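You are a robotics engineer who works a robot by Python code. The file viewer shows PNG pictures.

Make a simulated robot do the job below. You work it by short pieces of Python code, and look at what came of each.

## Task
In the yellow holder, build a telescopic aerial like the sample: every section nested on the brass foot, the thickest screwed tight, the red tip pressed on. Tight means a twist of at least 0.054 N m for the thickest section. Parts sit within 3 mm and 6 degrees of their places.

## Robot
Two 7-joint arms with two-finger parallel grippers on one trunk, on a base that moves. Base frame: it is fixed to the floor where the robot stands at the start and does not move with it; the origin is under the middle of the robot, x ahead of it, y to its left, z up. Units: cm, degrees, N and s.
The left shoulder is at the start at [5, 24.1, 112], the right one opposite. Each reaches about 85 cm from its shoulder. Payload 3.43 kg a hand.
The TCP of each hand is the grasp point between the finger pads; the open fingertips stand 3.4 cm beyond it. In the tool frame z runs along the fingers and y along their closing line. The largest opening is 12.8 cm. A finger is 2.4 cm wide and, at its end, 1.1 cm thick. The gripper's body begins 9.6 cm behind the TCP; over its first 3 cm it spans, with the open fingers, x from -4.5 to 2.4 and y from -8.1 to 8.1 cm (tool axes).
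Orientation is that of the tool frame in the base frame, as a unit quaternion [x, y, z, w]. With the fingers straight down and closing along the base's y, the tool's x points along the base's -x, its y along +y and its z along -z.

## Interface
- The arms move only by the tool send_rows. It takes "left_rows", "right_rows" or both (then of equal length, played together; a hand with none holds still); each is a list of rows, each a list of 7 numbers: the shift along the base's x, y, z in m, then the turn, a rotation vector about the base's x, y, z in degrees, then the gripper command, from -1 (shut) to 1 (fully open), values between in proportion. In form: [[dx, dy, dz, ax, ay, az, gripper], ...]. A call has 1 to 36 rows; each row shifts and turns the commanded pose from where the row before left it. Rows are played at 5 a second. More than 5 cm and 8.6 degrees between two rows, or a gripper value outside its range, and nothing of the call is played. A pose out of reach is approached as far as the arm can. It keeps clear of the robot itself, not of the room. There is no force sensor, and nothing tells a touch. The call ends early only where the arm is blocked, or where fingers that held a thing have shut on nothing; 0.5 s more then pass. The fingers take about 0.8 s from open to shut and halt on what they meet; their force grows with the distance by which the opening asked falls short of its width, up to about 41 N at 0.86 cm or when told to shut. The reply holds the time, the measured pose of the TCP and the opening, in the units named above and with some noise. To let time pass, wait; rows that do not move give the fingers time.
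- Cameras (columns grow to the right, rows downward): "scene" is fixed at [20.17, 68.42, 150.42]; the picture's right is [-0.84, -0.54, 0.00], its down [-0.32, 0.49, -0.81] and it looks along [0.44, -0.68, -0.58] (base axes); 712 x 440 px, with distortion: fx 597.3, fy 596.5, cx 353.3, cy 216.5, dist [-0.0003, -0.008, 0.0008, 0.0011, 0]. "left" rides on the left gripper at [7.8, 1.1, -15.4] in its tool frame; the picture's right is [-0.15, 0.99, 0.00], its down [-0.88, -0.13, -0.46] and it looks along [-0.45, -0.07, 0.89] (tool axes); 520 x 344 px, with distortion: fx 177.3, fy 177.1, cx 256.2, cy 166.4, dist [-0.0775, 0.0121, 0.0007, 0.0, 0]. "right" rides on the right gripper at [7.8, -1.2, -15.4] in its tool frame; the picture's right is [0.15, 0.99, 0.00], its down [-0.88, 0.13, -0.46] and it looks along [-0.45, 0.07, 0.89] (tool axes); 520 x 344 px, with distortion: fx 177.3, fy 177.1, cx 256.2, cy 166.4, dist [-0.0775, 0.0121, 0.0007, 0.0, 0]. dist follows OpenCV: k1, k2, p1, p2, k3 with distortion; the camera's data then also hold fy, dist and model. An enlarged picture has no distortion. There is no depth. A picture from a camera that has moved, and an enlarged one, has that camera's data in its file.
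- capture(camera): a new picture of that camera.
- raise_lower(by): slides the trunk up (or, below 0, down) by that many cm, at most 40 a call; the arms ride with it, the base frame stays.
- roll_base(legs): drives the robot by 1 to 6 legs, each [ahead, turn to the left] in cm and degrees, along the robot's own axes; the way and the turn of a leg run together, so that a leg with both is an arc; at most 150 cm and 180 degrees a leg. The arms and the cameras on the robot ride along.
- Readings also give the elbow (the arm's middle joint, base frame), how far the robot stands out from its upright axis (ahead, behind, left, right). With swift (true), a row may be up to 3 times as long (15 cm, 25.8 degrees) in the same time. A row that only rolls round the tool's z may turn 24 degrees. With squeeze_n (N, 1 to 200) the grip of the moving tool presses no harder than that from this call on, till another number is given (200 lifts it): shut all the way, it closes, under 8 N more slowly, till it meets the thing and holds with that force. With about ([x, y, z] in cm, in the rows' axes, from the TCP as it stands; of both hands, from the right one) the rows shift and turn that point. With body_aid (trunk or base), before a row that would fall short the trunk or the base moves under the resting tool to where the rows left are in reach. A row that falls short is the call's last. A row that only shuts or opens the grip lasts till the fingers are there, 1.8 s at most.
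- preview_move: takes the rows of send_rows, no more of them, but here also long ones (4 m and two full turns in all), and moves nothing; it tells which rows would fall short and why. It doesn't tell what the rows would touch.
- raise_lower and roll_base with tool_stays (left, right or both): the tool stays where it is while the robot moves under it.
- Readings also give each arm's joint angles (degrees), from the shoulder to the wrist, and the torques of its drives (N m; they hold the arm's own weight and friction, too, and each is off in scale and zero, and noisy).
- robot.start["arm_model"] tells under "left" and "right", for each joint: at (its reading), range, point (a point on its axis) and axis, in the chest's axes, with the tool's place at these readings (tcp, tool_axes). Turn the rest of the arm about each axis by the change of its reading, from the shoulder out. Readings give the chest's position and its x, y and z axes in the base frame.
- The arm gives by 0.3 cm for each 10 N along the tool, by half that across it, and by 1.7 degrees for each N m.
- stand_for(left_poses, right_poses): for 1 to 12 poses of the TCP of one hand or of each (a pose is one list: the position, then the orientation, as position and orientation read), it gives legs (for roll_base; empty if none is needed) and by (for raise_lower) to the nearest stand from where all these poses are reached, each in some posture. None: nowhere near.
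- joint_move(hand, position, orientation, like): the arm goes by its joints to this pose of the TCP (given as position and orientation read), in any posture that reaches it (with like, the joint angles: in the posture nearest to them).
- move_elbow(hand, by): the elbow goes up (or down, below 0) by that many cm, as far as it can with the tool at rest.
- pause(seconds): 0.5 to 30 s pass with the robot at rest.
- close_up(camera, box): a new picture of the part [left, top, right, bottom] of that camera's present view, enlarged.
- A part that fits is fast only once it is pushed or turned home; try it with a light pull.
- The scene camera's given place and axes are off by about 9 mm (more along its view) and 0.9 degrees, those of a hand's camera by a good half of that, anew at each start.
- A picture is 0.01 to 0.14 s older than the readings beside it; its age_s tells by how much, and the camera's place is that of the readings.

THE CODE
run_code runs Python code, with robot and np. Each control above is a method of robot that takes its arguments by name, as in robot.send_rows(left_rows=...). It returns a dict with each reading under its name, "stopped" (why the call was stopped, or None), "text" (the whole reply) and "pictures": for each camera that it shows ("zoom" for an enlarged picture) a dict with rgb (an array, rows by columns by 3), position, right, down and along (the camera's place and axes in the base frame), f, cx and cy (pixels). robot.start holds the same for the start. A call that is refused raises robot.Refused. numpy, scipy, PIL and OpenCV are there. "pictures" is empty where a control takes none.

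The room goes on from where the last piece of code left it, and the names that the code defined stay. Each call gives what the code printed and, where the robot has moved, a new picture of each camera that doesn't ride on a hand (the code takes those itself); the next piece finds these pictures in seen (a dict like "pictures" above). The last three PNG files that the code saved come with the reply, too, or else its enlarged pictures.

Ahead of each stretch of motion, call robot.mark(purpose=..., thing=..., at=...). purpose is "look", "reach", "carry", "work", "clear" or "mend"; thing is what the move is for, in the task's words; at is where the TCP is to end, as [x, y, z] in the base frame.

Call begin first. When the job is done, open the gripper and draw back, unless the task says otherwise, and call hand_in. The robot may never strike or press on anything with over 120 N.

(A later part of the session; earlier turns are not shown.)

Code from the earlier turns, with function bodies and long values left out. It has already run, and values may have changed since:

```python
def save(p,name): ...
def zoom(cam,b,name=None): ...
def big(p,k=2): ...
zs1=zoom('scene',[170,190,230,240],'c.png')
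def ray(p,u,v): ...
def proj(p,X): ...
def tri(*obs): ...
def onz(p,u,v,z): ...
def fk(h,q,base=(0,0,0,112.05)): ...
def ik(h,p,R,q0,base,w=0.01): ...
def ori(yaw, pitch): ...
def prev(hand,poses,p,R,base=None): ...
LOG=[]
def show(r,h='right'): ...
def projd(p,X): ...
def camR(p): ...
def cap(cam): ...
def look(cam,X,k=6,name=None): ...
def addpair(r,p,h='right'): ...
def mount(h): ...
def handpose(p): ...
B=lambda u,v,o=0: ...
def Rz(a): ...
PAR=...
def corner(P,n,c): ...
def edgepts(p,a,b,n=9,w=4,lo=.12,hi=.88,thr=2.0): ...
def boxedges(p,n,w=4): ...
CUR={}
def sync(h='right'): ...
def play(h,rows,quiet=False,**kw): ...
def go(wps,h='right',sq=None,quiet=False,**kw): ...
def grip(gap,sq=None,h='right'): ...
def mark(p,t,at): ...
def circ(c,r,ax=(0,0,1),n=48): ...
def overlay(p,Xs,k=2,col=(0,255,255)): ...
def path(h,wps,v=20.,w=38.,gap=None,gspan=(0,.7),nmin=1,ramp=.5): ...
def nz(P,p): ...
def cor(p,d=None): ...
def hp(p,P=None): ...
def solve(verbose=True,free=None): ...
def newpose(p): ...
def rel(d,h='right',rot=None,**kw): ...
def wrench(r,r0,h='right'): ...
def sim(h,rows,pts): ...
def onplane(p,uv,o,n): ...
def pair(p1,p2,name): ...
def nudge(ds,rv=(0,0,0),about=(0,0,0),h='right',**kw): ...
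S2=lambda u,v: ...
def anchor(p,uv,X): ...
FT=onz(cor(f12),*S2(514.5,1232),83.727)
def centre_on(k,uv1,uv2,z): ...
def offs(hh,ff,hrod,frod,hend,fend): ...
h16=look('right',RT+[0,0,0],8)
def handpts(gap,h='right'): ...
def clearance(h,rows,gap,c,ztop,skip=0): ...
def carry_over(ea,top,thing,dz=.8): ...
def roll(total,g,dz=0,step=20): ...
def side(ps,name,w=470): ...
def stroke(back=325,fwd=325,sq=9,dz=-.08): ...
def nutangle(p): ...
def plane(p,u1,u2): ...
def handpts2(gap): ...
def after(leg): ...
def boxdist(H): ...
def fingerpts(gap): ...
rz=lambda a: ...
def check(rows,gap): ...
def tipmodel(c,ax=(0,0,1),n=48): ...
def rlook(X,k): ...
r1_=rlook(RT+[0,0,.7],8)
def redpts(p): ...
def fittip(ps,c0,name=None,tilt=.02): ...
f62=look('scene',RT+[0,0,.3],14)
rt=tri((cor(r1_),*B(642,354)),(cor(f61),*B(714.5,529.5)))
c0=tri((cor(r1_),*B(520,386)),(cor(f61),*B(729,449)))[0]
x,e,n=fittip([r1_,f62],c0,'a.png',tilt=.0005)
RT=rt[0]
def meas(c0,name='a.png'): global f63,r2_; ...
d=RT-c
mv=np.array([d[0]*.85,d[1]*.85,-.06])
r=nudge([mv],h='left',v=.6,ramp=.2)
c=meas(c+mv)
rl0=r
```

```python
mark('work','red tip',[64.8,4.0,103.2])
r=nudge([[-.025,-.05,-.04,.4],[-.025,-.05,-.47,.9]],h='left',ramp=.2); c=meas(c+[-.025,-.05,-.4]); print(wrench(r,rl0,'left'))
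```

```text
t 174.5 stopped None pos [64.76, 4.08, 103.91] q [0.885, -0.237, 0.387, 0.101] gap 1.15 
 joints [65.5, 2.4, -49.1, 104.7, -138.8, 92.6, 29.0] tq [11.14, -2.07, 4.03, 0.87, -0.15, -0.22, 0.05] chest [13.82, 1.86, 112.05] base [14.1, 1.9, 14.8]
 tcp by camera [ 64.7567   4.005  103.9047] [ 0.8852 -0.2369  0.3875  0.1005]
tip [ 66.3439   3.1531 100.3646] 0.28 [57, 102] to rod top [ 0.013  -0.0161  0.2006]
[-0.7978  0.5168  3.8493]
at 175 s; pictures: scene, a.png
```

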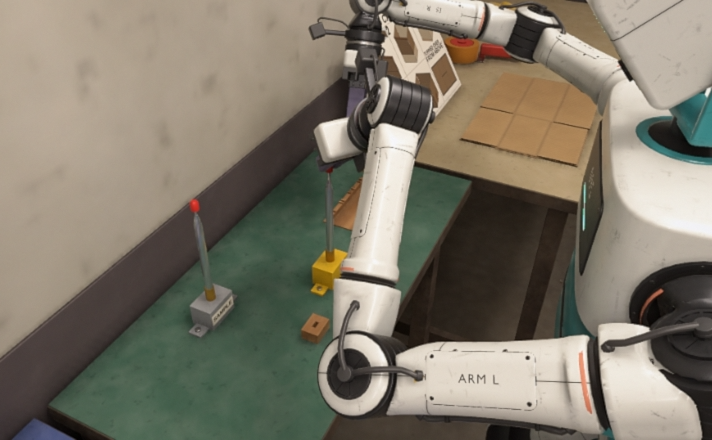

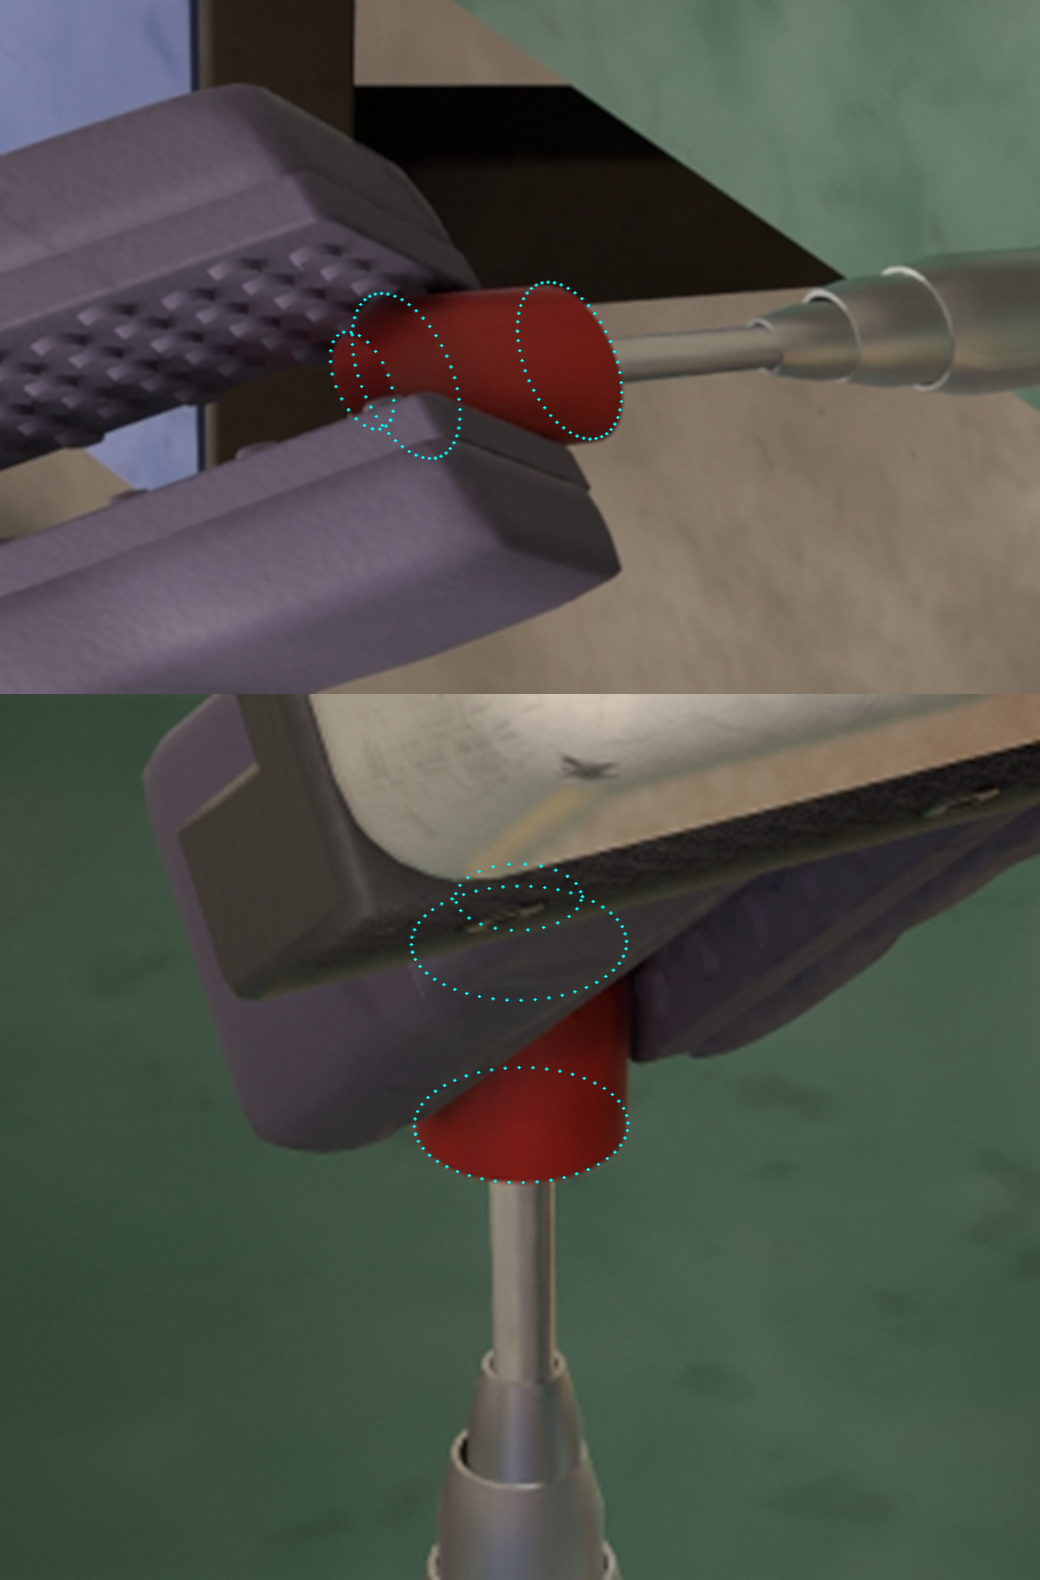

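```python
r=nudge([[0,0,-.6,1.0]],h='left',ramp=.2,sq=35); c=meas(c+[0,0,-.45]); print(wrench(r,rl0,'left'))
print('sample tip',tri((cor(zs1),*B(596,191)),(cor(h16),*B(739,679))))
```

```text
t 175.5 stopped None pos [64.71, 3.96, 103.51] q [0.884, -0.237, 0.389, 0.103] gap 1.1 
 joints [65.0, 2.6, -49.3, 105.0, -139.1, 92.1, 29.1] tq [9.13, -0.54, 2.65, 0.15, 0.18, 0.42, 0.01] chest [13.79, 1.86, 112.05] base [14.1, 1.9, 14.8]
 tcp by camera [ 64.7041   3.9478 103.6188] [ 0.8845 -0.2359  0.3893  0.1021]
tip [ 66.3137   3.0256 100.1107] 0.27 [77, 99] to rod top [0.0432 0.1114 0.4545]
[-1.0567  0.442   7.8414]
sample tip (array([ 77.0808,  21.7495, 101.2484]), [0.063, 0.063])
at 176 s; pictures: scene, a.png
```

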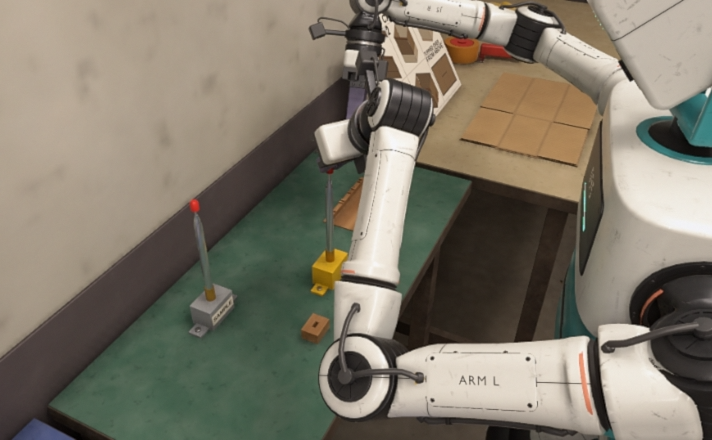

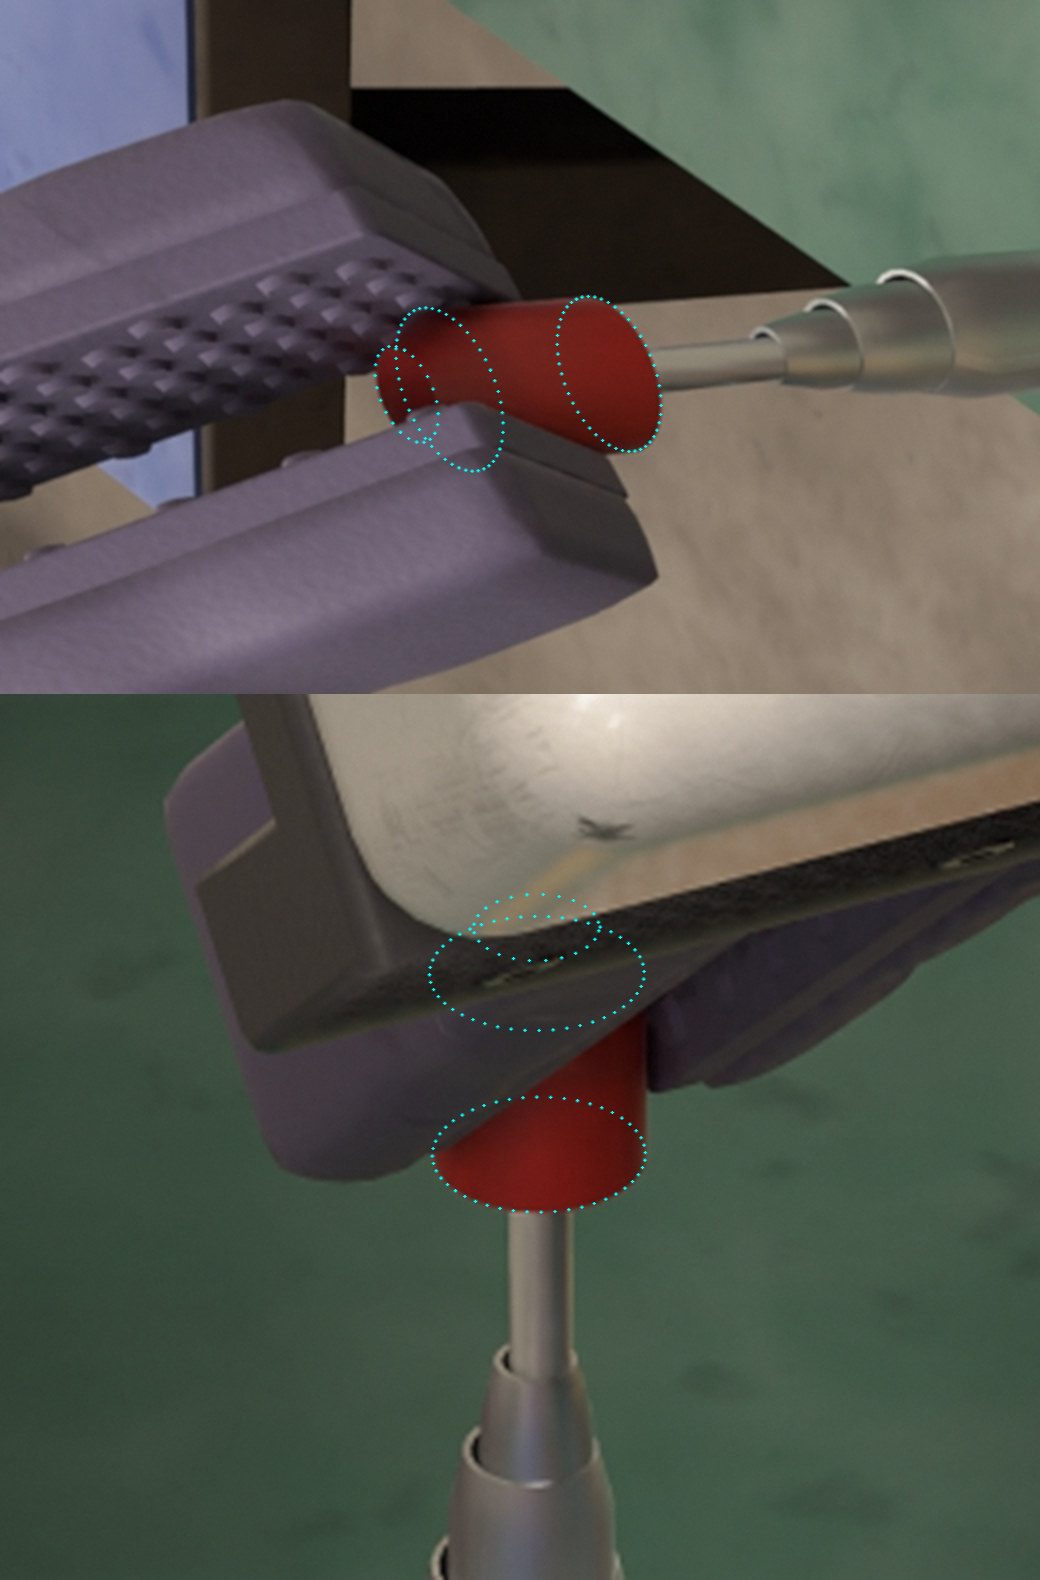

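```python
r=nudge([[.07,.2,-1.0,1.0]],h='left',ramp=.2); c=meas(c+[0,0,-.35]); print(wrench(r,rl0,'left'))
```

```text
t 177.0 stopped None pos [64.75, 4.08, 102.99] q [0.882, -0.237, 0.394, 0.104] gap 1.1 
 joints [64.0, 3.3, -49.8, 105.6, -139.9, 90.8, 28.9] tq [5.61, 0.61, -0.1, -1.53, 0.91, 1.8, 0.1] chest [13.79, 1.76, 112.16] base [14.1, 1.9, 14.8]
 tcp by camera [ 64.7189   4.0487 103.0941] [ 0.8818 -0.2367  0.3944  0.1043]
tip [66.4619  3.0792 99.5837] 0.37 [67, 100] to rod top [-0.105   0.0578  0.9815]
[-0.748   0.1566 15.4196]
at 177 s; pictures: scene, a.png
```

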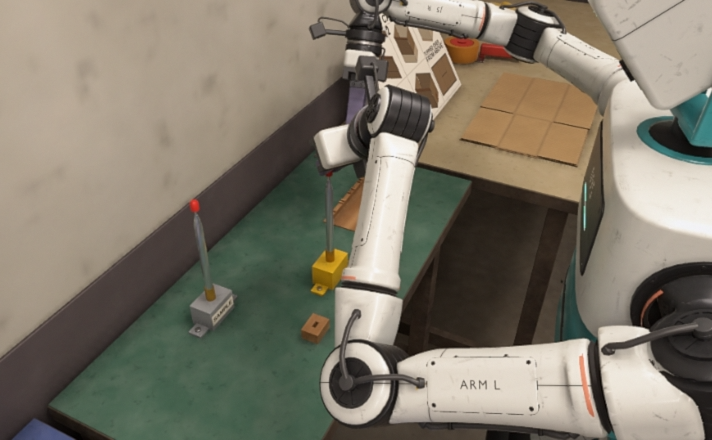

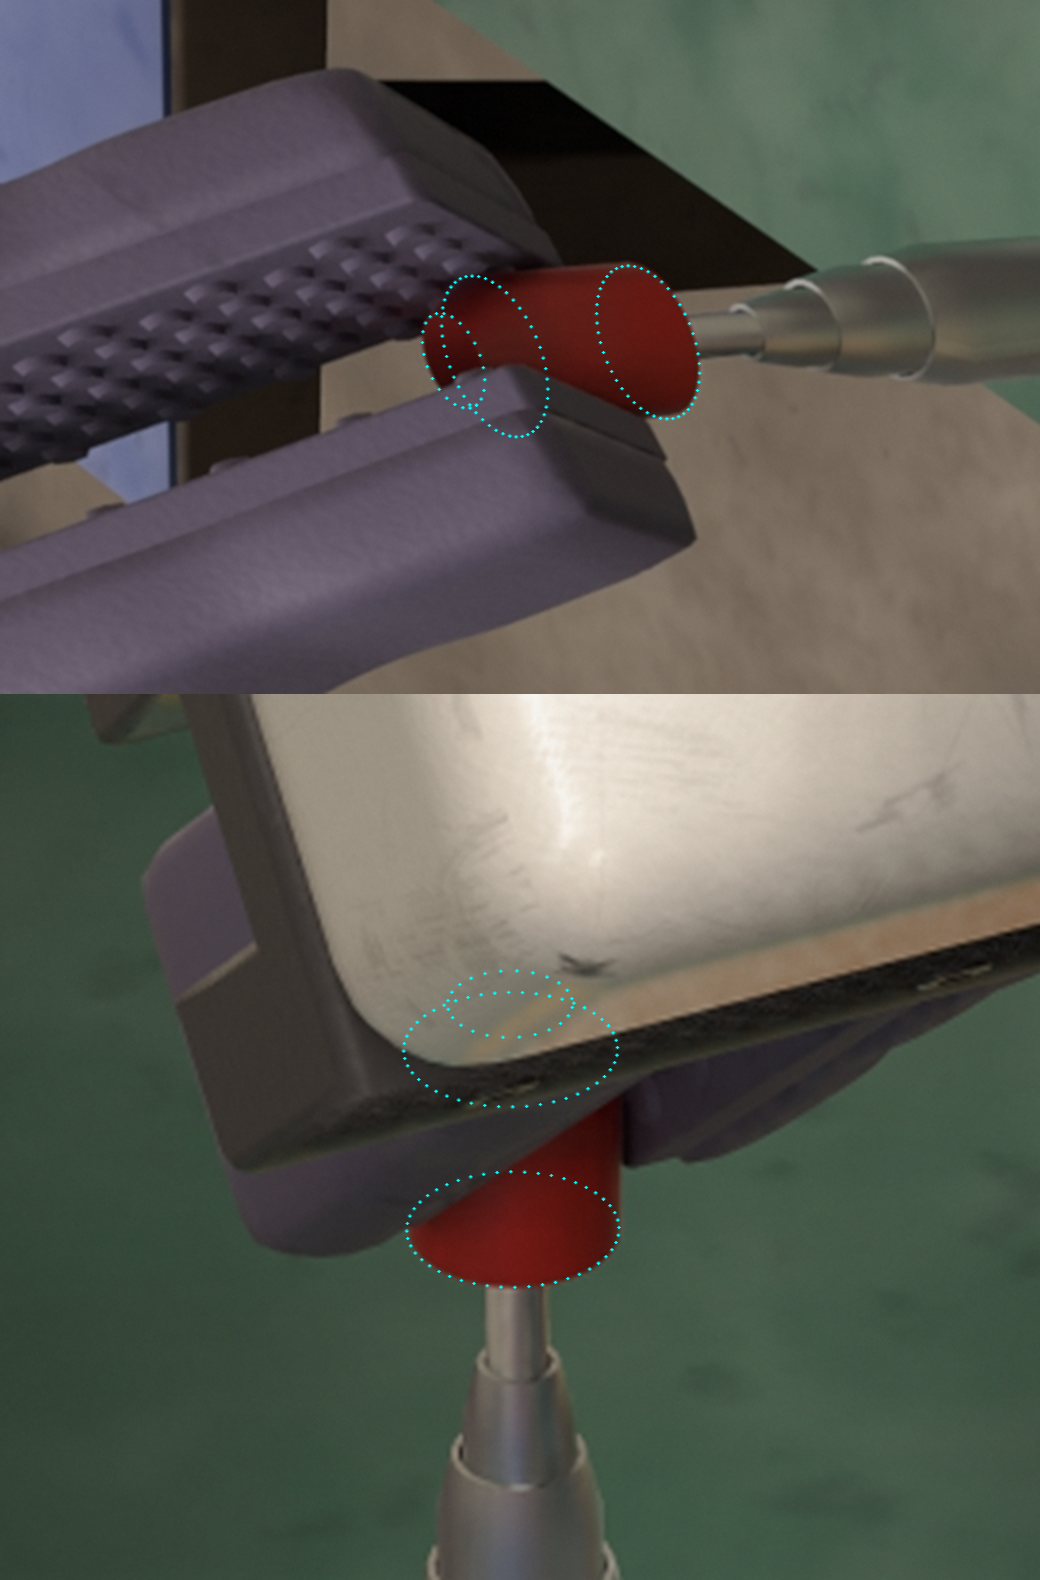

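```python
fa=f63
r=nudge([[0,.02,-.25,.8]],h='left',ramp=.2); print(wrench(r,rl0,'left'))
fb=look('scene',RT+[0,0,-.3],14); fsm=look('scene',np.r_[PAR['samp'][:2],RT[2]-.3],14); side([fa,fb,fsm],'a.png')
```

```text
t 178.0 stopped None pos [64.7, 4.13, 102.96] q [0.88, -0.236, 0.399, 0.104] gap 1.1 
 joints [63.6, 3.6, -49.9, 106.1, -140.2, 90.3, 29.0] tq [3.89, 1.26, -1.2, -2.58, 1.29, 2.59, 0.07] chest [13.76, 1.75, 112.15] base [14.1, 1.9, 14.8]
 tcp by camera [ 64.5969   4.1119 103.0251] [ 0.8799 -0.2366  0.3985  0.1049]
[-0.2616 -0.389  19.1155]
at 178 s; pictures: scene, a.png
```

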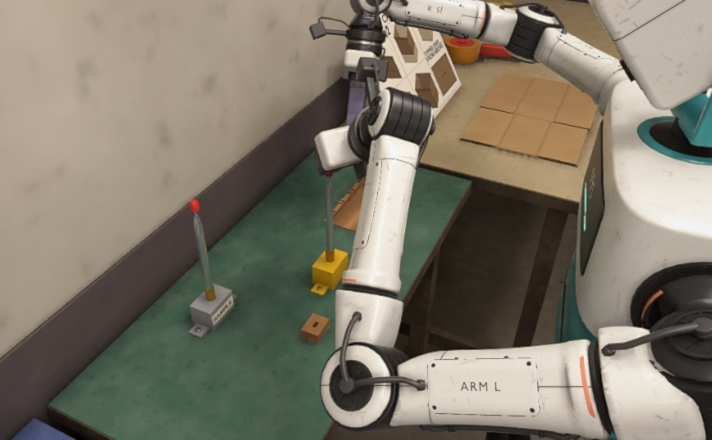

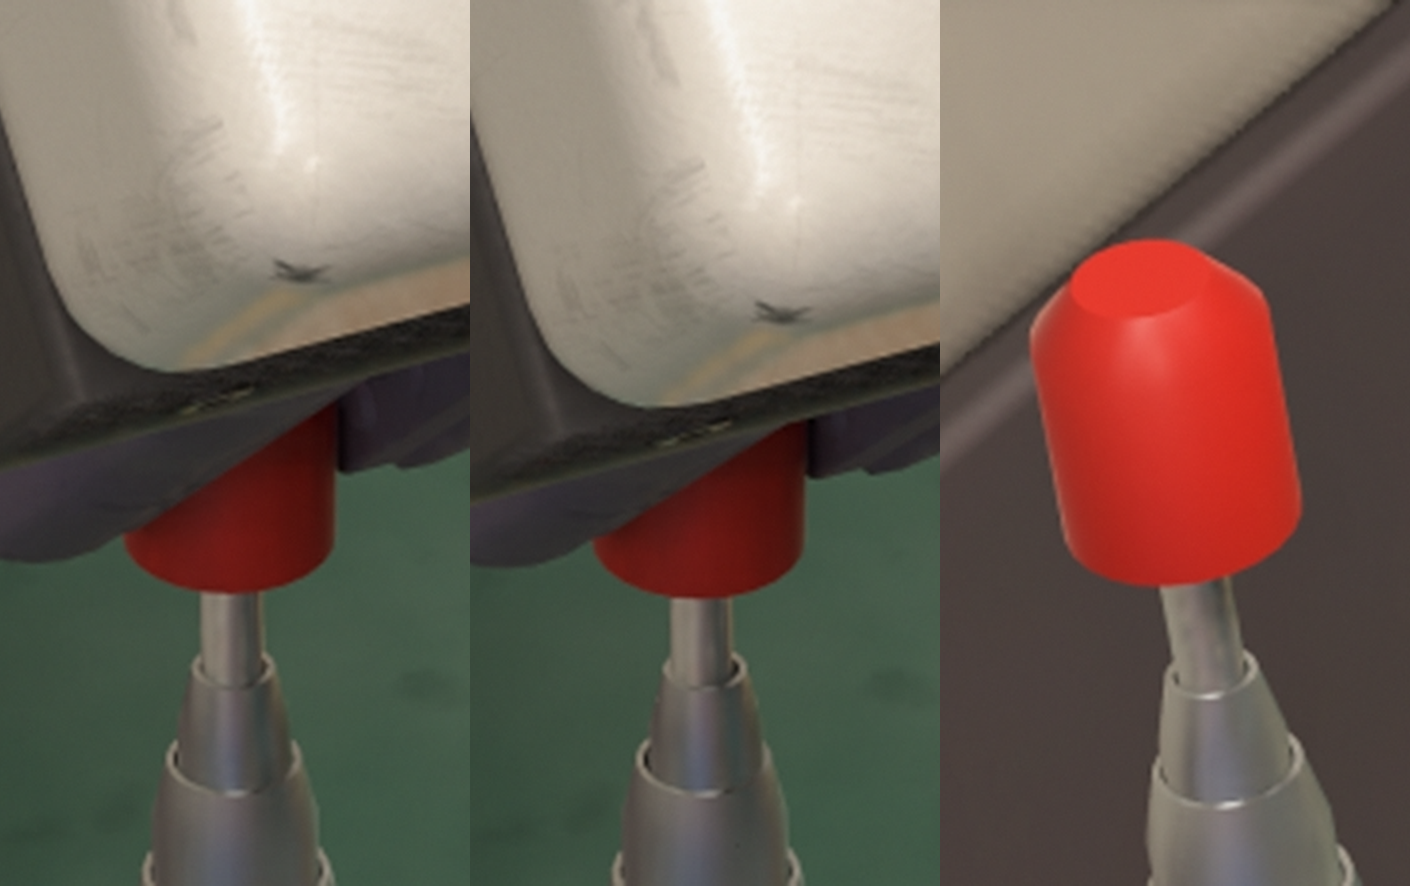

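```python
mark('work','red tip',[64.8,4.05,104.0])
r=nudge([[-.05,-.17,1.45,2]],h='left',ramp=.2); c=meas(np.r_[RT[:2],99.8],'b.png'); print(wrench(r,rl0,'left'))
mv=np.r_[RT[:2]+[.09,.06],100.48]-c; print(mv)
r=nudge([[*mv,1.2]],h='left',ramp=.2,sq=12); c=meas(c+mv); print(wrench(r,rl0,'left'))
f64=look('scene',FT,16,'c.png')
```

```text
t 179.2 stopped None pos [64.82, 4.1, 103.4] q [0.887, -0.236, 0.384, 0.101] gap 1.1 
 joints [65.3, 2.7, -49.5, 104.6, -138.6, 92.3, 29.1] tq [13.6, -2.49, 5.37, 1.77, -0.33, -0.67, 0.03] chest [13.76, 1.73, 112.04] base [14.1, 1.9, 14.8]
 tcp by camera [ 64.7817   4.091  103.2717] [ 0.8868 -0.2366  0.3839  0.1011]
tip [66.3932  3.2051 99.8485] 0.32 [70, 101] to rod top [-0.0363 -0.0681  0.7167]
[ 0.9711 -0.3026 -0.5345]
[ 0.0537 -0.0081  0.6315]
t 180.2 stopped None pos [64.85, 4.0, 103.91] q [0.888, -0.236, 0.383, 0.101] gap 1.11 
 joints [66.1, 2.4, -49.1, 104.1, -138.1, 92.7, 29.1] tq [13.45, -2.31, 5.32, 2.11, -0.32, -0.63, 0.06] chest [13.77, 1.72, 112.05] base [14.1, 1.9, 14.8]
 tcp by camera [ 64.8187   4.0327 103.9041] [ 0.8871 -0.2366  0.3832  0.1015]
tip [ 66.4541   3.1984 100.4193] 0.31 [54, 102] to rod top [-0.0972 -0.0614  0.1459]
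[ 1.3961 -0.5593 -0.7352]
at 180 s; pictures: scene, b.png, a.png, c.png
```

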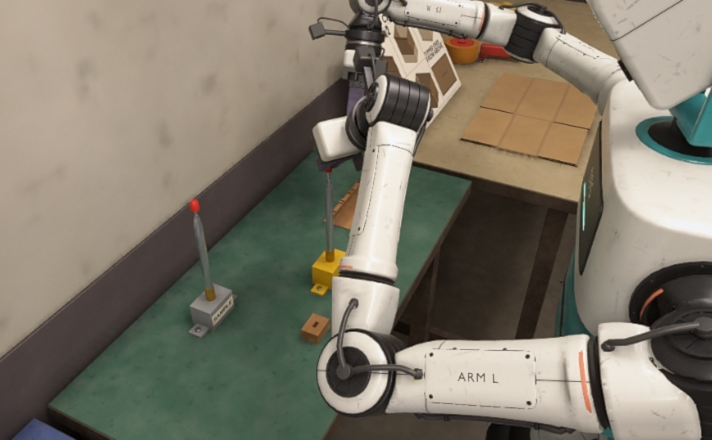

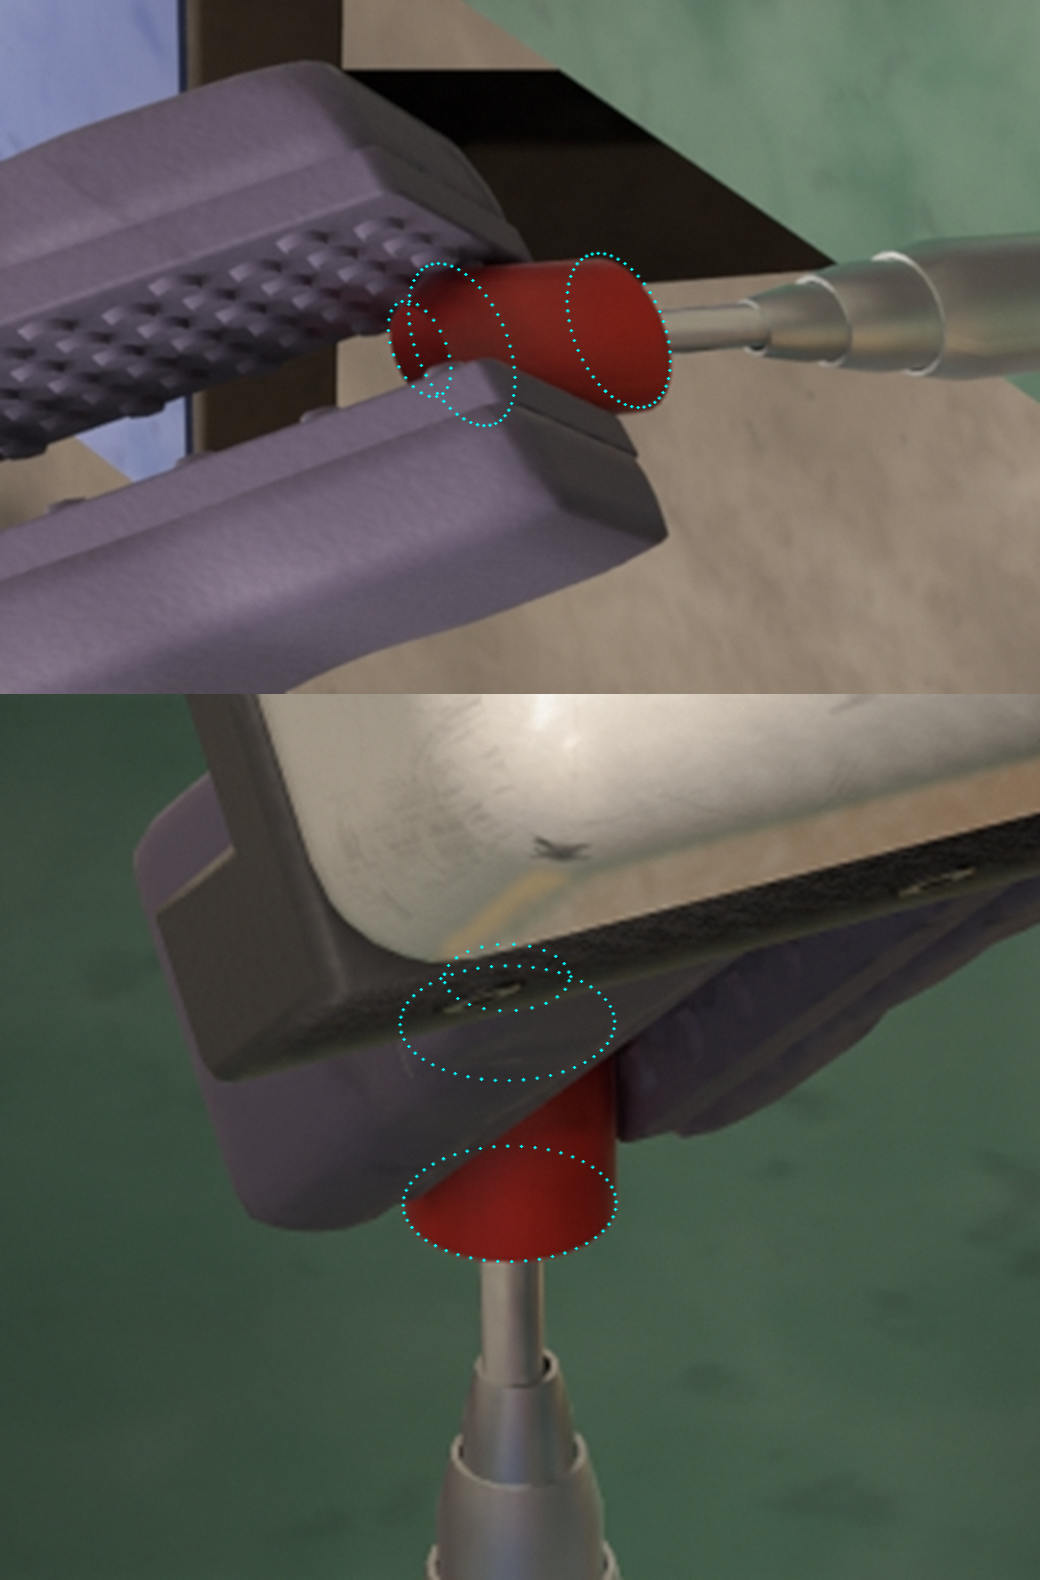

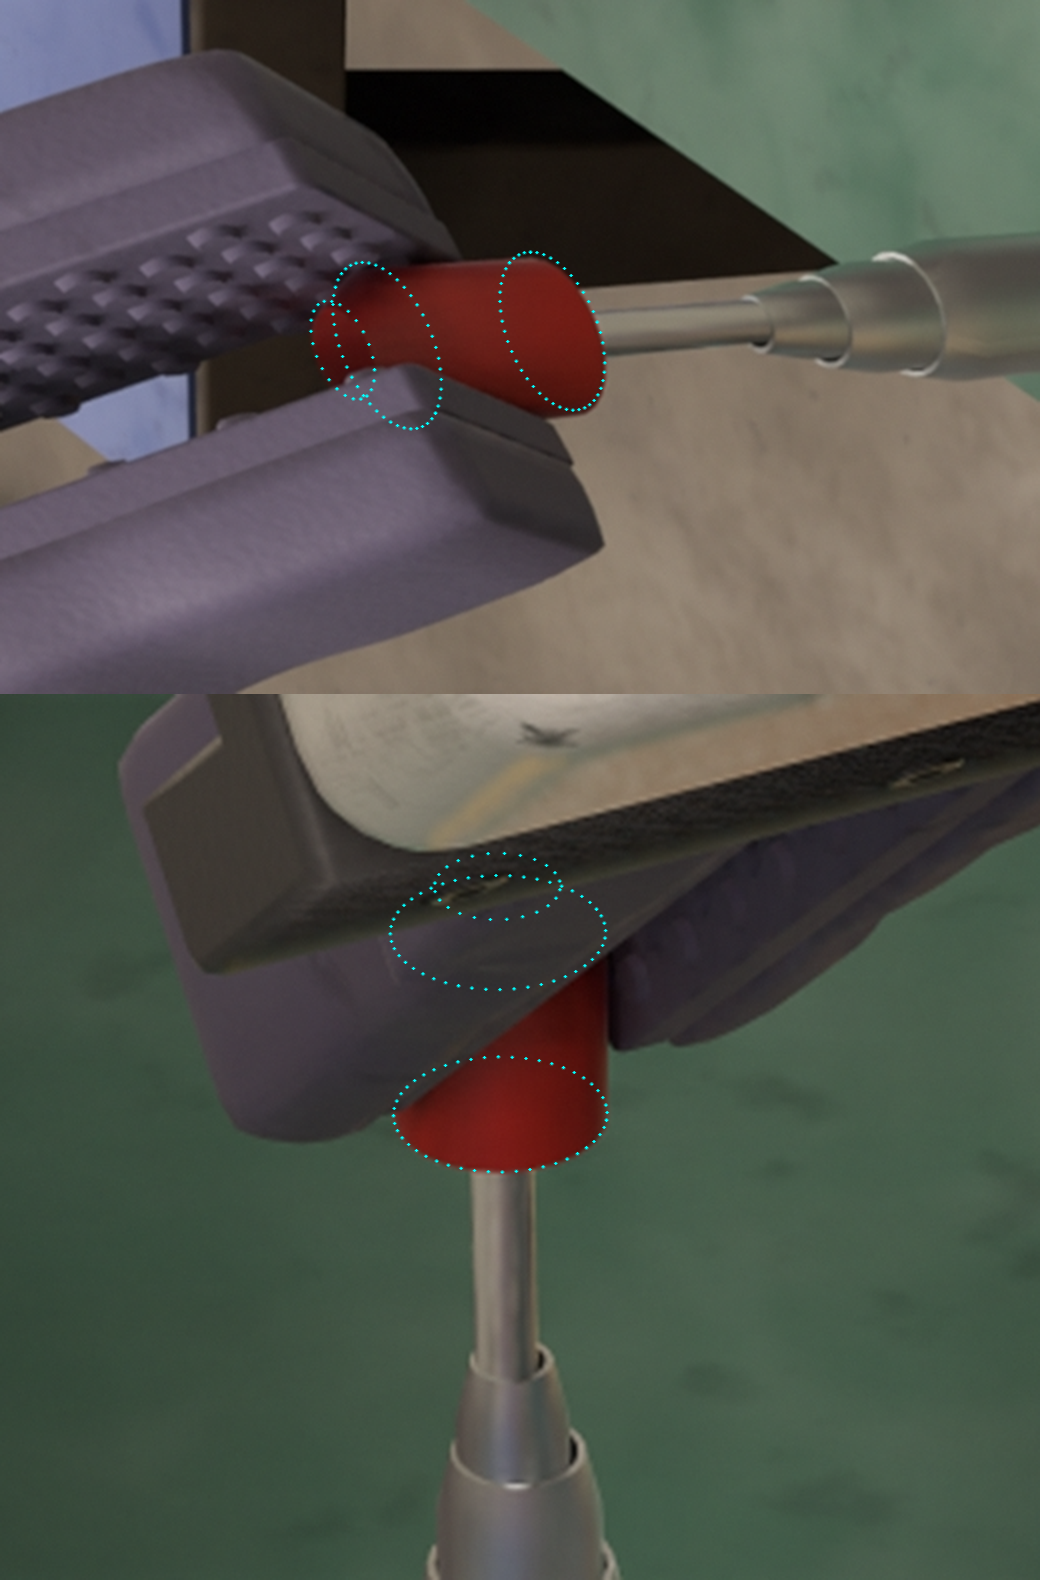

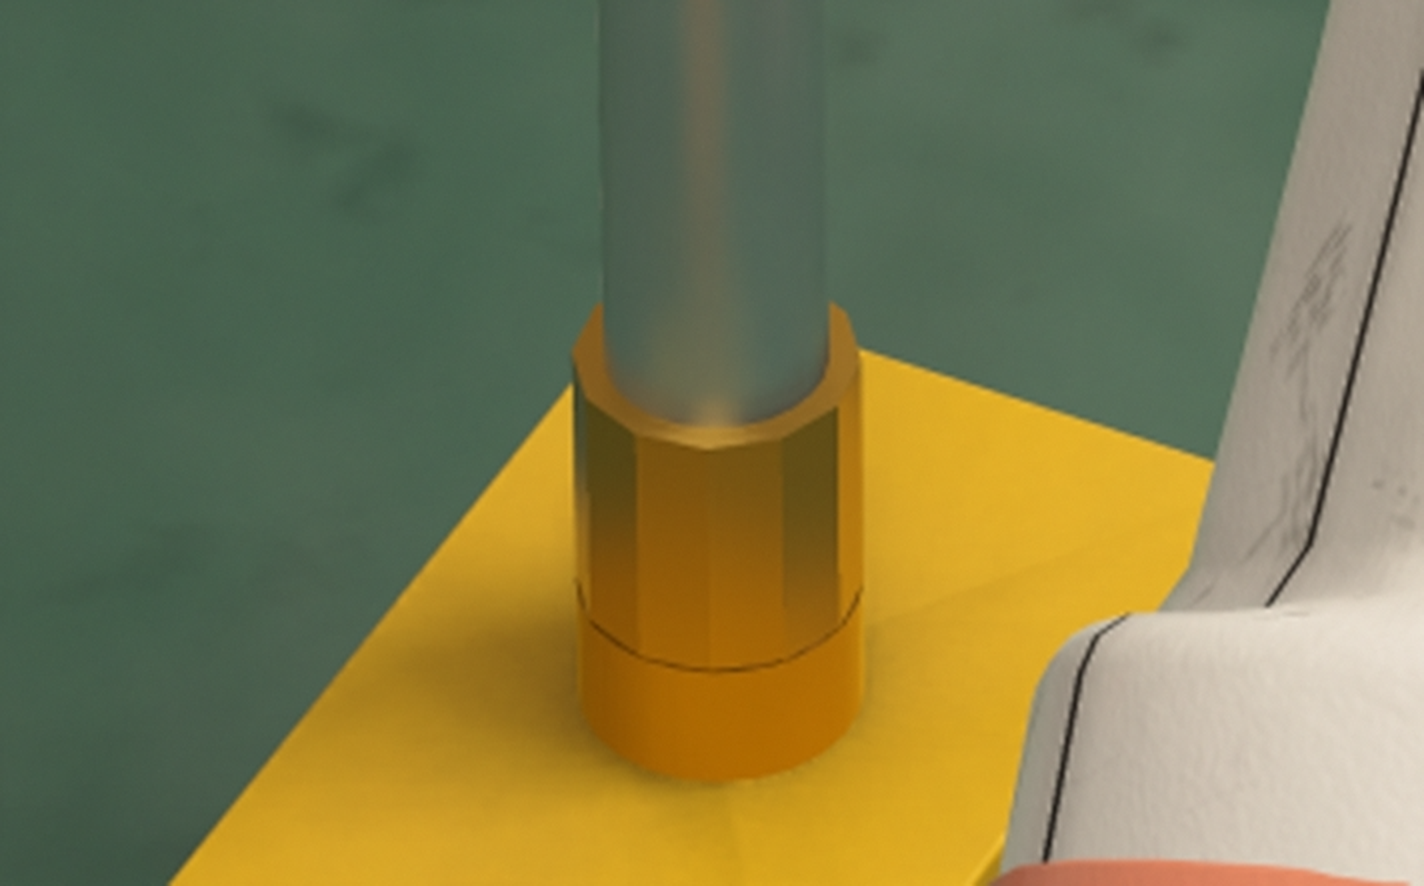

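```python
print(c, CUR['left'][0], CUR['left'][1].as_quat())
c=meas(c)
print(c)
```

```text
[ 66.4541   3.1984 100.4193] [ 64.8187   4.0327 103.9041] [ 0.8871 -0.2366  0.3832  0.1015]
tip [ 66.4538   3.1988 100.4194] 0.31 [55, 103] to rod top [-0.0969 -0.0618  0.1458]
[ 66.4538   3.1988 100.4194]
at 180 s; pictures: a.png
```

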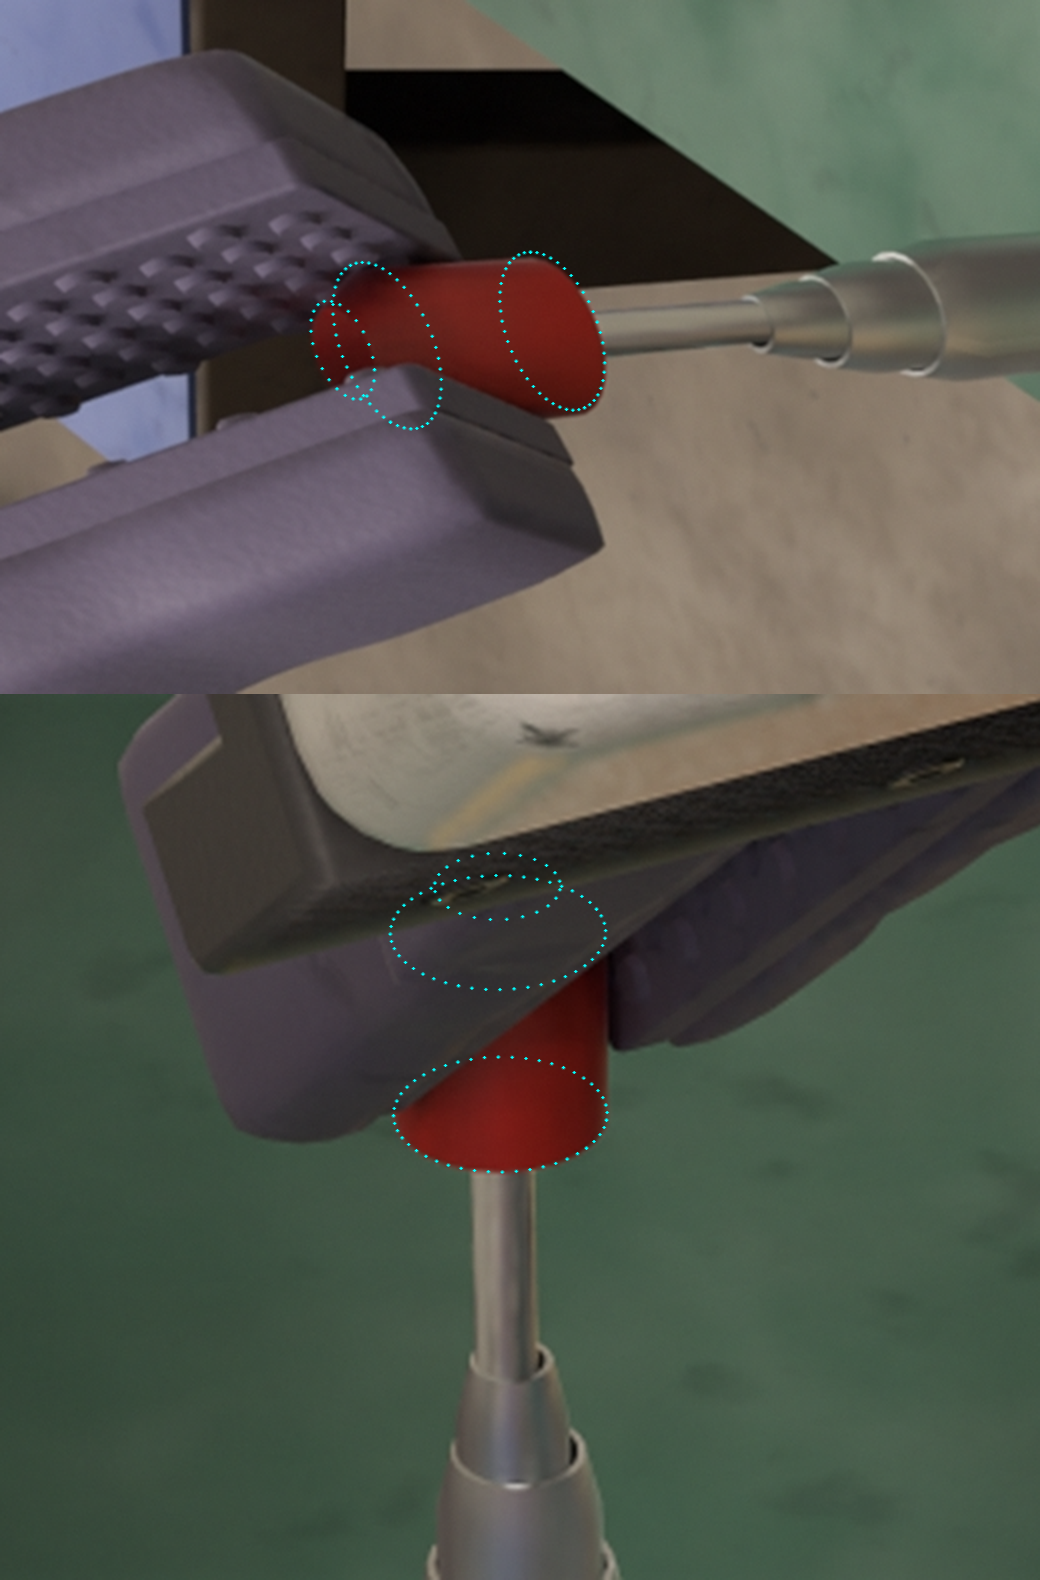

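```python
print(len(LOG), type(LOG[-1]))
for e in LOG[-12:]:
    r_=e if isinstance(e,dict) else [x for x in e if isinstance(x,dict)][0]
    try:
        print(r_.get('time'), np.array(r_['left_position']), r_.get('left_opening'), wrench(r_,rl0,'left').round(1))
    except Exception as ex:
        print(ex, list(r_.keys())); break
```

```text
81 <class 'dict'>
164.1 [81.35 28.34 83.23] None [ 5.1 -0.5 -7.1]
165.5 [82.23 27.34 81.4 ] None [ 5.8 -0.7 -8.3]
167.0 [82.3  27.52 81.5 ] None [ 6.4 -0.7 -8.3]
171.4 [ 64.55   3.96 104.91] None [-0.1  0.2  0. ]
172.6 [ 64.7    4.09 104.2 ] None [0.2 0.4 0.1]
173.2 [ 64.81   4.05 104.16] None [-0. -0. -0.]
174.5 [ 64.76   4.08 103.91] None [-0.8  0.5  3.8]
175.5 [ 64.71   3.96 103.51] None [-1.1  0.4  7.8]
177.0 [ 64.75   4.08 102.99] None [-0.7  0.2 15.4]
178.0 [ 64.7    4.13 102.96] None [-0.3 -0.4 19.1]
179.2 [ 64.82   4.1  103.4 ] None [ 1.  -0.3 -0.5]
180.2 [ 64.85   4.   103.91] None [ 1.4 -0.6 -0.7]
at 180 s; pictures: none, as the robot has not moved
```

```python
mark('work','red tip',CUR['left'][0]+[-0.08,-0.05,-0.75])
r=nudge([[-0.08,-0.05,-0.55,1.2]],h='left',ramp=.2)
print(wrench(r,rl0,'left').round(1))
c=meas(c+[-0.08,-0.05,-0.55])
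```

```text
t 181.4 stopped None pos [64.94, 3.86, 103.22] q [0.887, -0.236, 0.383, 0.101] gap 1.11 
 joints [65.4, 2.5, -49.7, 104.3, -138.6, 92.1, 29.2] tq [12.93, -1.63, 5.16, 2.27, -0.46, -0.79, 0.09] chest [13.77, 1.73, 112.05] base [14.1, 1.9, 14.8]
 tcp by camera [ 64.9635   3.947  103.258 ] [ 0.8871 -0.2373  0.3829  0.101 ]
[ 0.   0.  -0.3]
tip [66.4751  3.0211 99.8745] 0.46 [77, 102] to rod top [-0.1181  0.1159  0.6907]
at 181 s; pictures: scene, a.png
```

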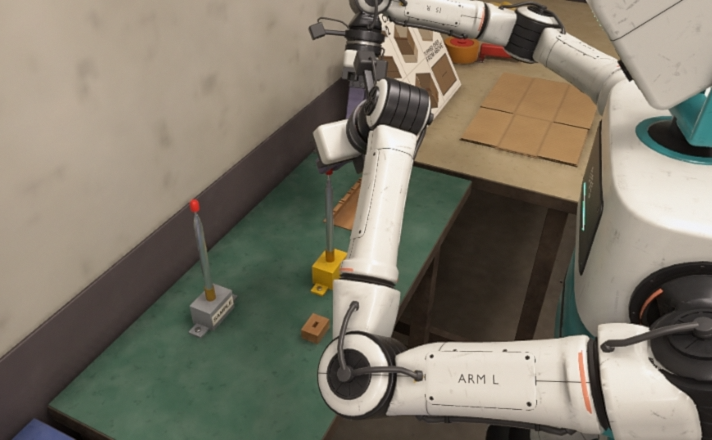

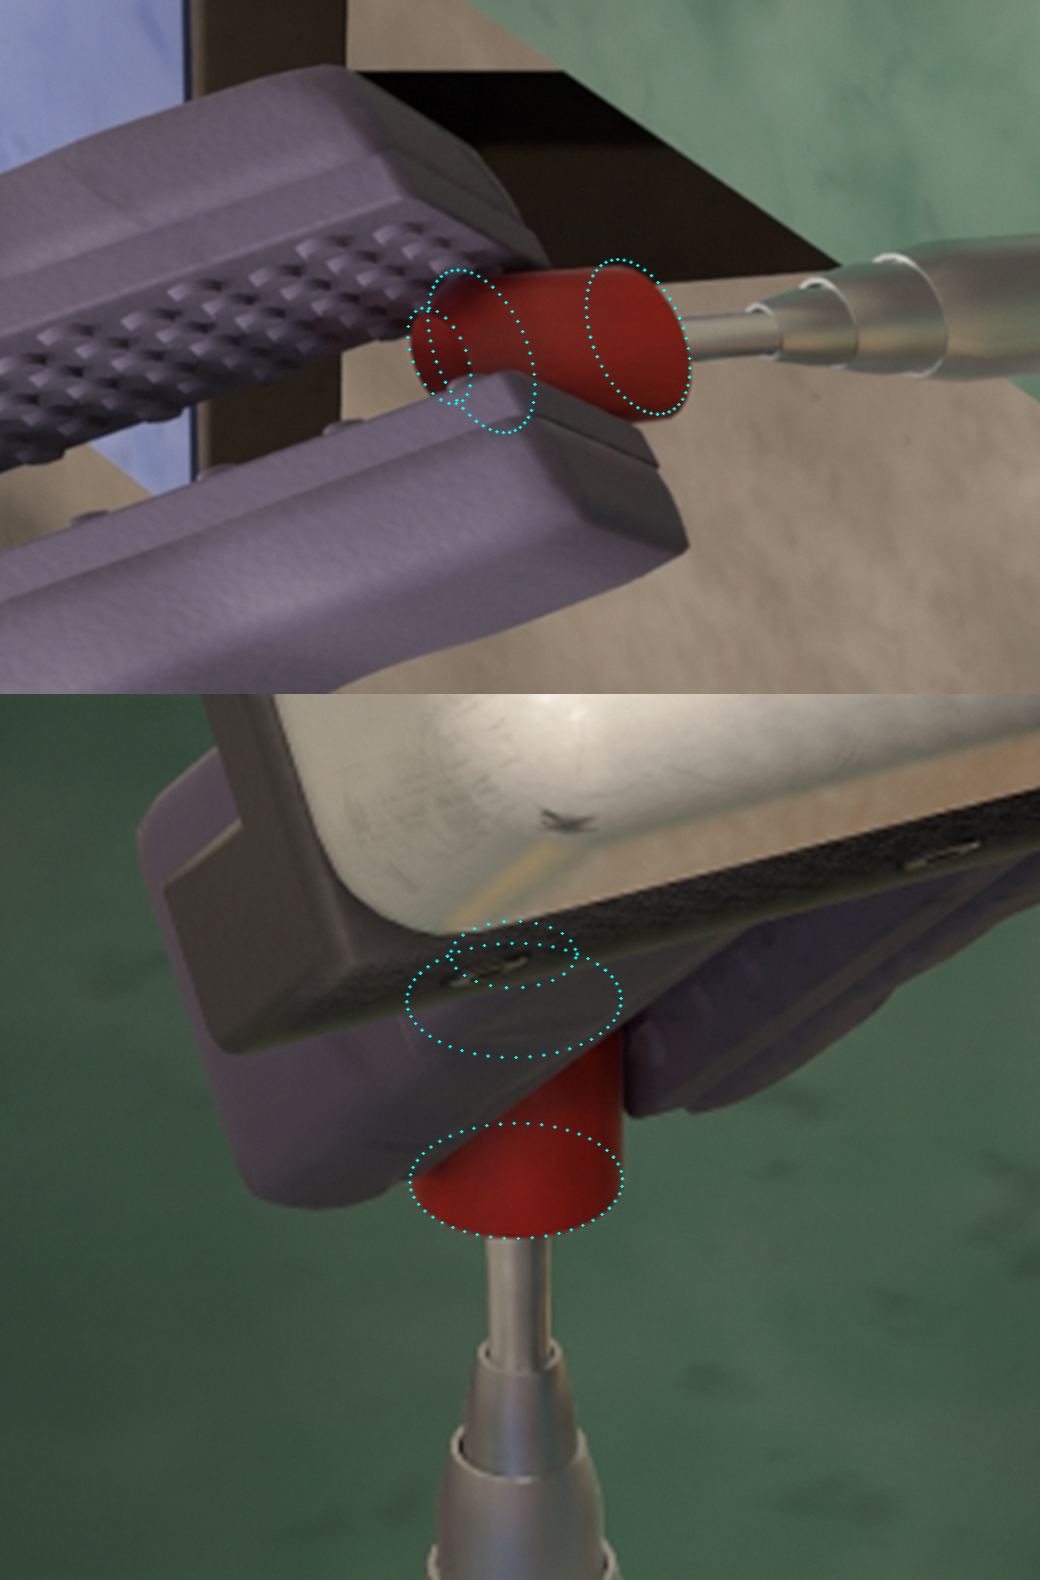

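```python
mark('work','red tip',CUR['left'][0]+[-0.10,0.10,-0.25])
r=nudge([[-0.10,0.10,-0.25,1.0]],h='left',ramp=.2)
print(wrench(r,rl0,'left').round(1))
c=meas(c+[-0.10,0.10,-0.11])
```

```text
t 182.1 stopped None pos [64.6, 4.0, 103.15] q [0.887, -0.236, 0.384, 0.102] gap 1.11 
 joints [65.0, 2.9, -49.8, 105.0, -138.8, 92.1, 29.4] tq [12.54, -1.65, 4.95, 1.9, -0.32, -0.5, 0.07] chest [13.76, 1.73, 112.05] base [14.1, 1.9, 14.8]
 tcp by camera [ 64.7083   3.9959 103.1352] [ 0.8865 -0.2359  0.3849  0.1016]
[ 0.6 -0.4  0.6]
tip [66.2843  3.1581 99.6891] 0.6 [77, 101] to rod top [ 0.0726 -0.0211  0.8761]
at 182 s; pictures: scene, a.png
```

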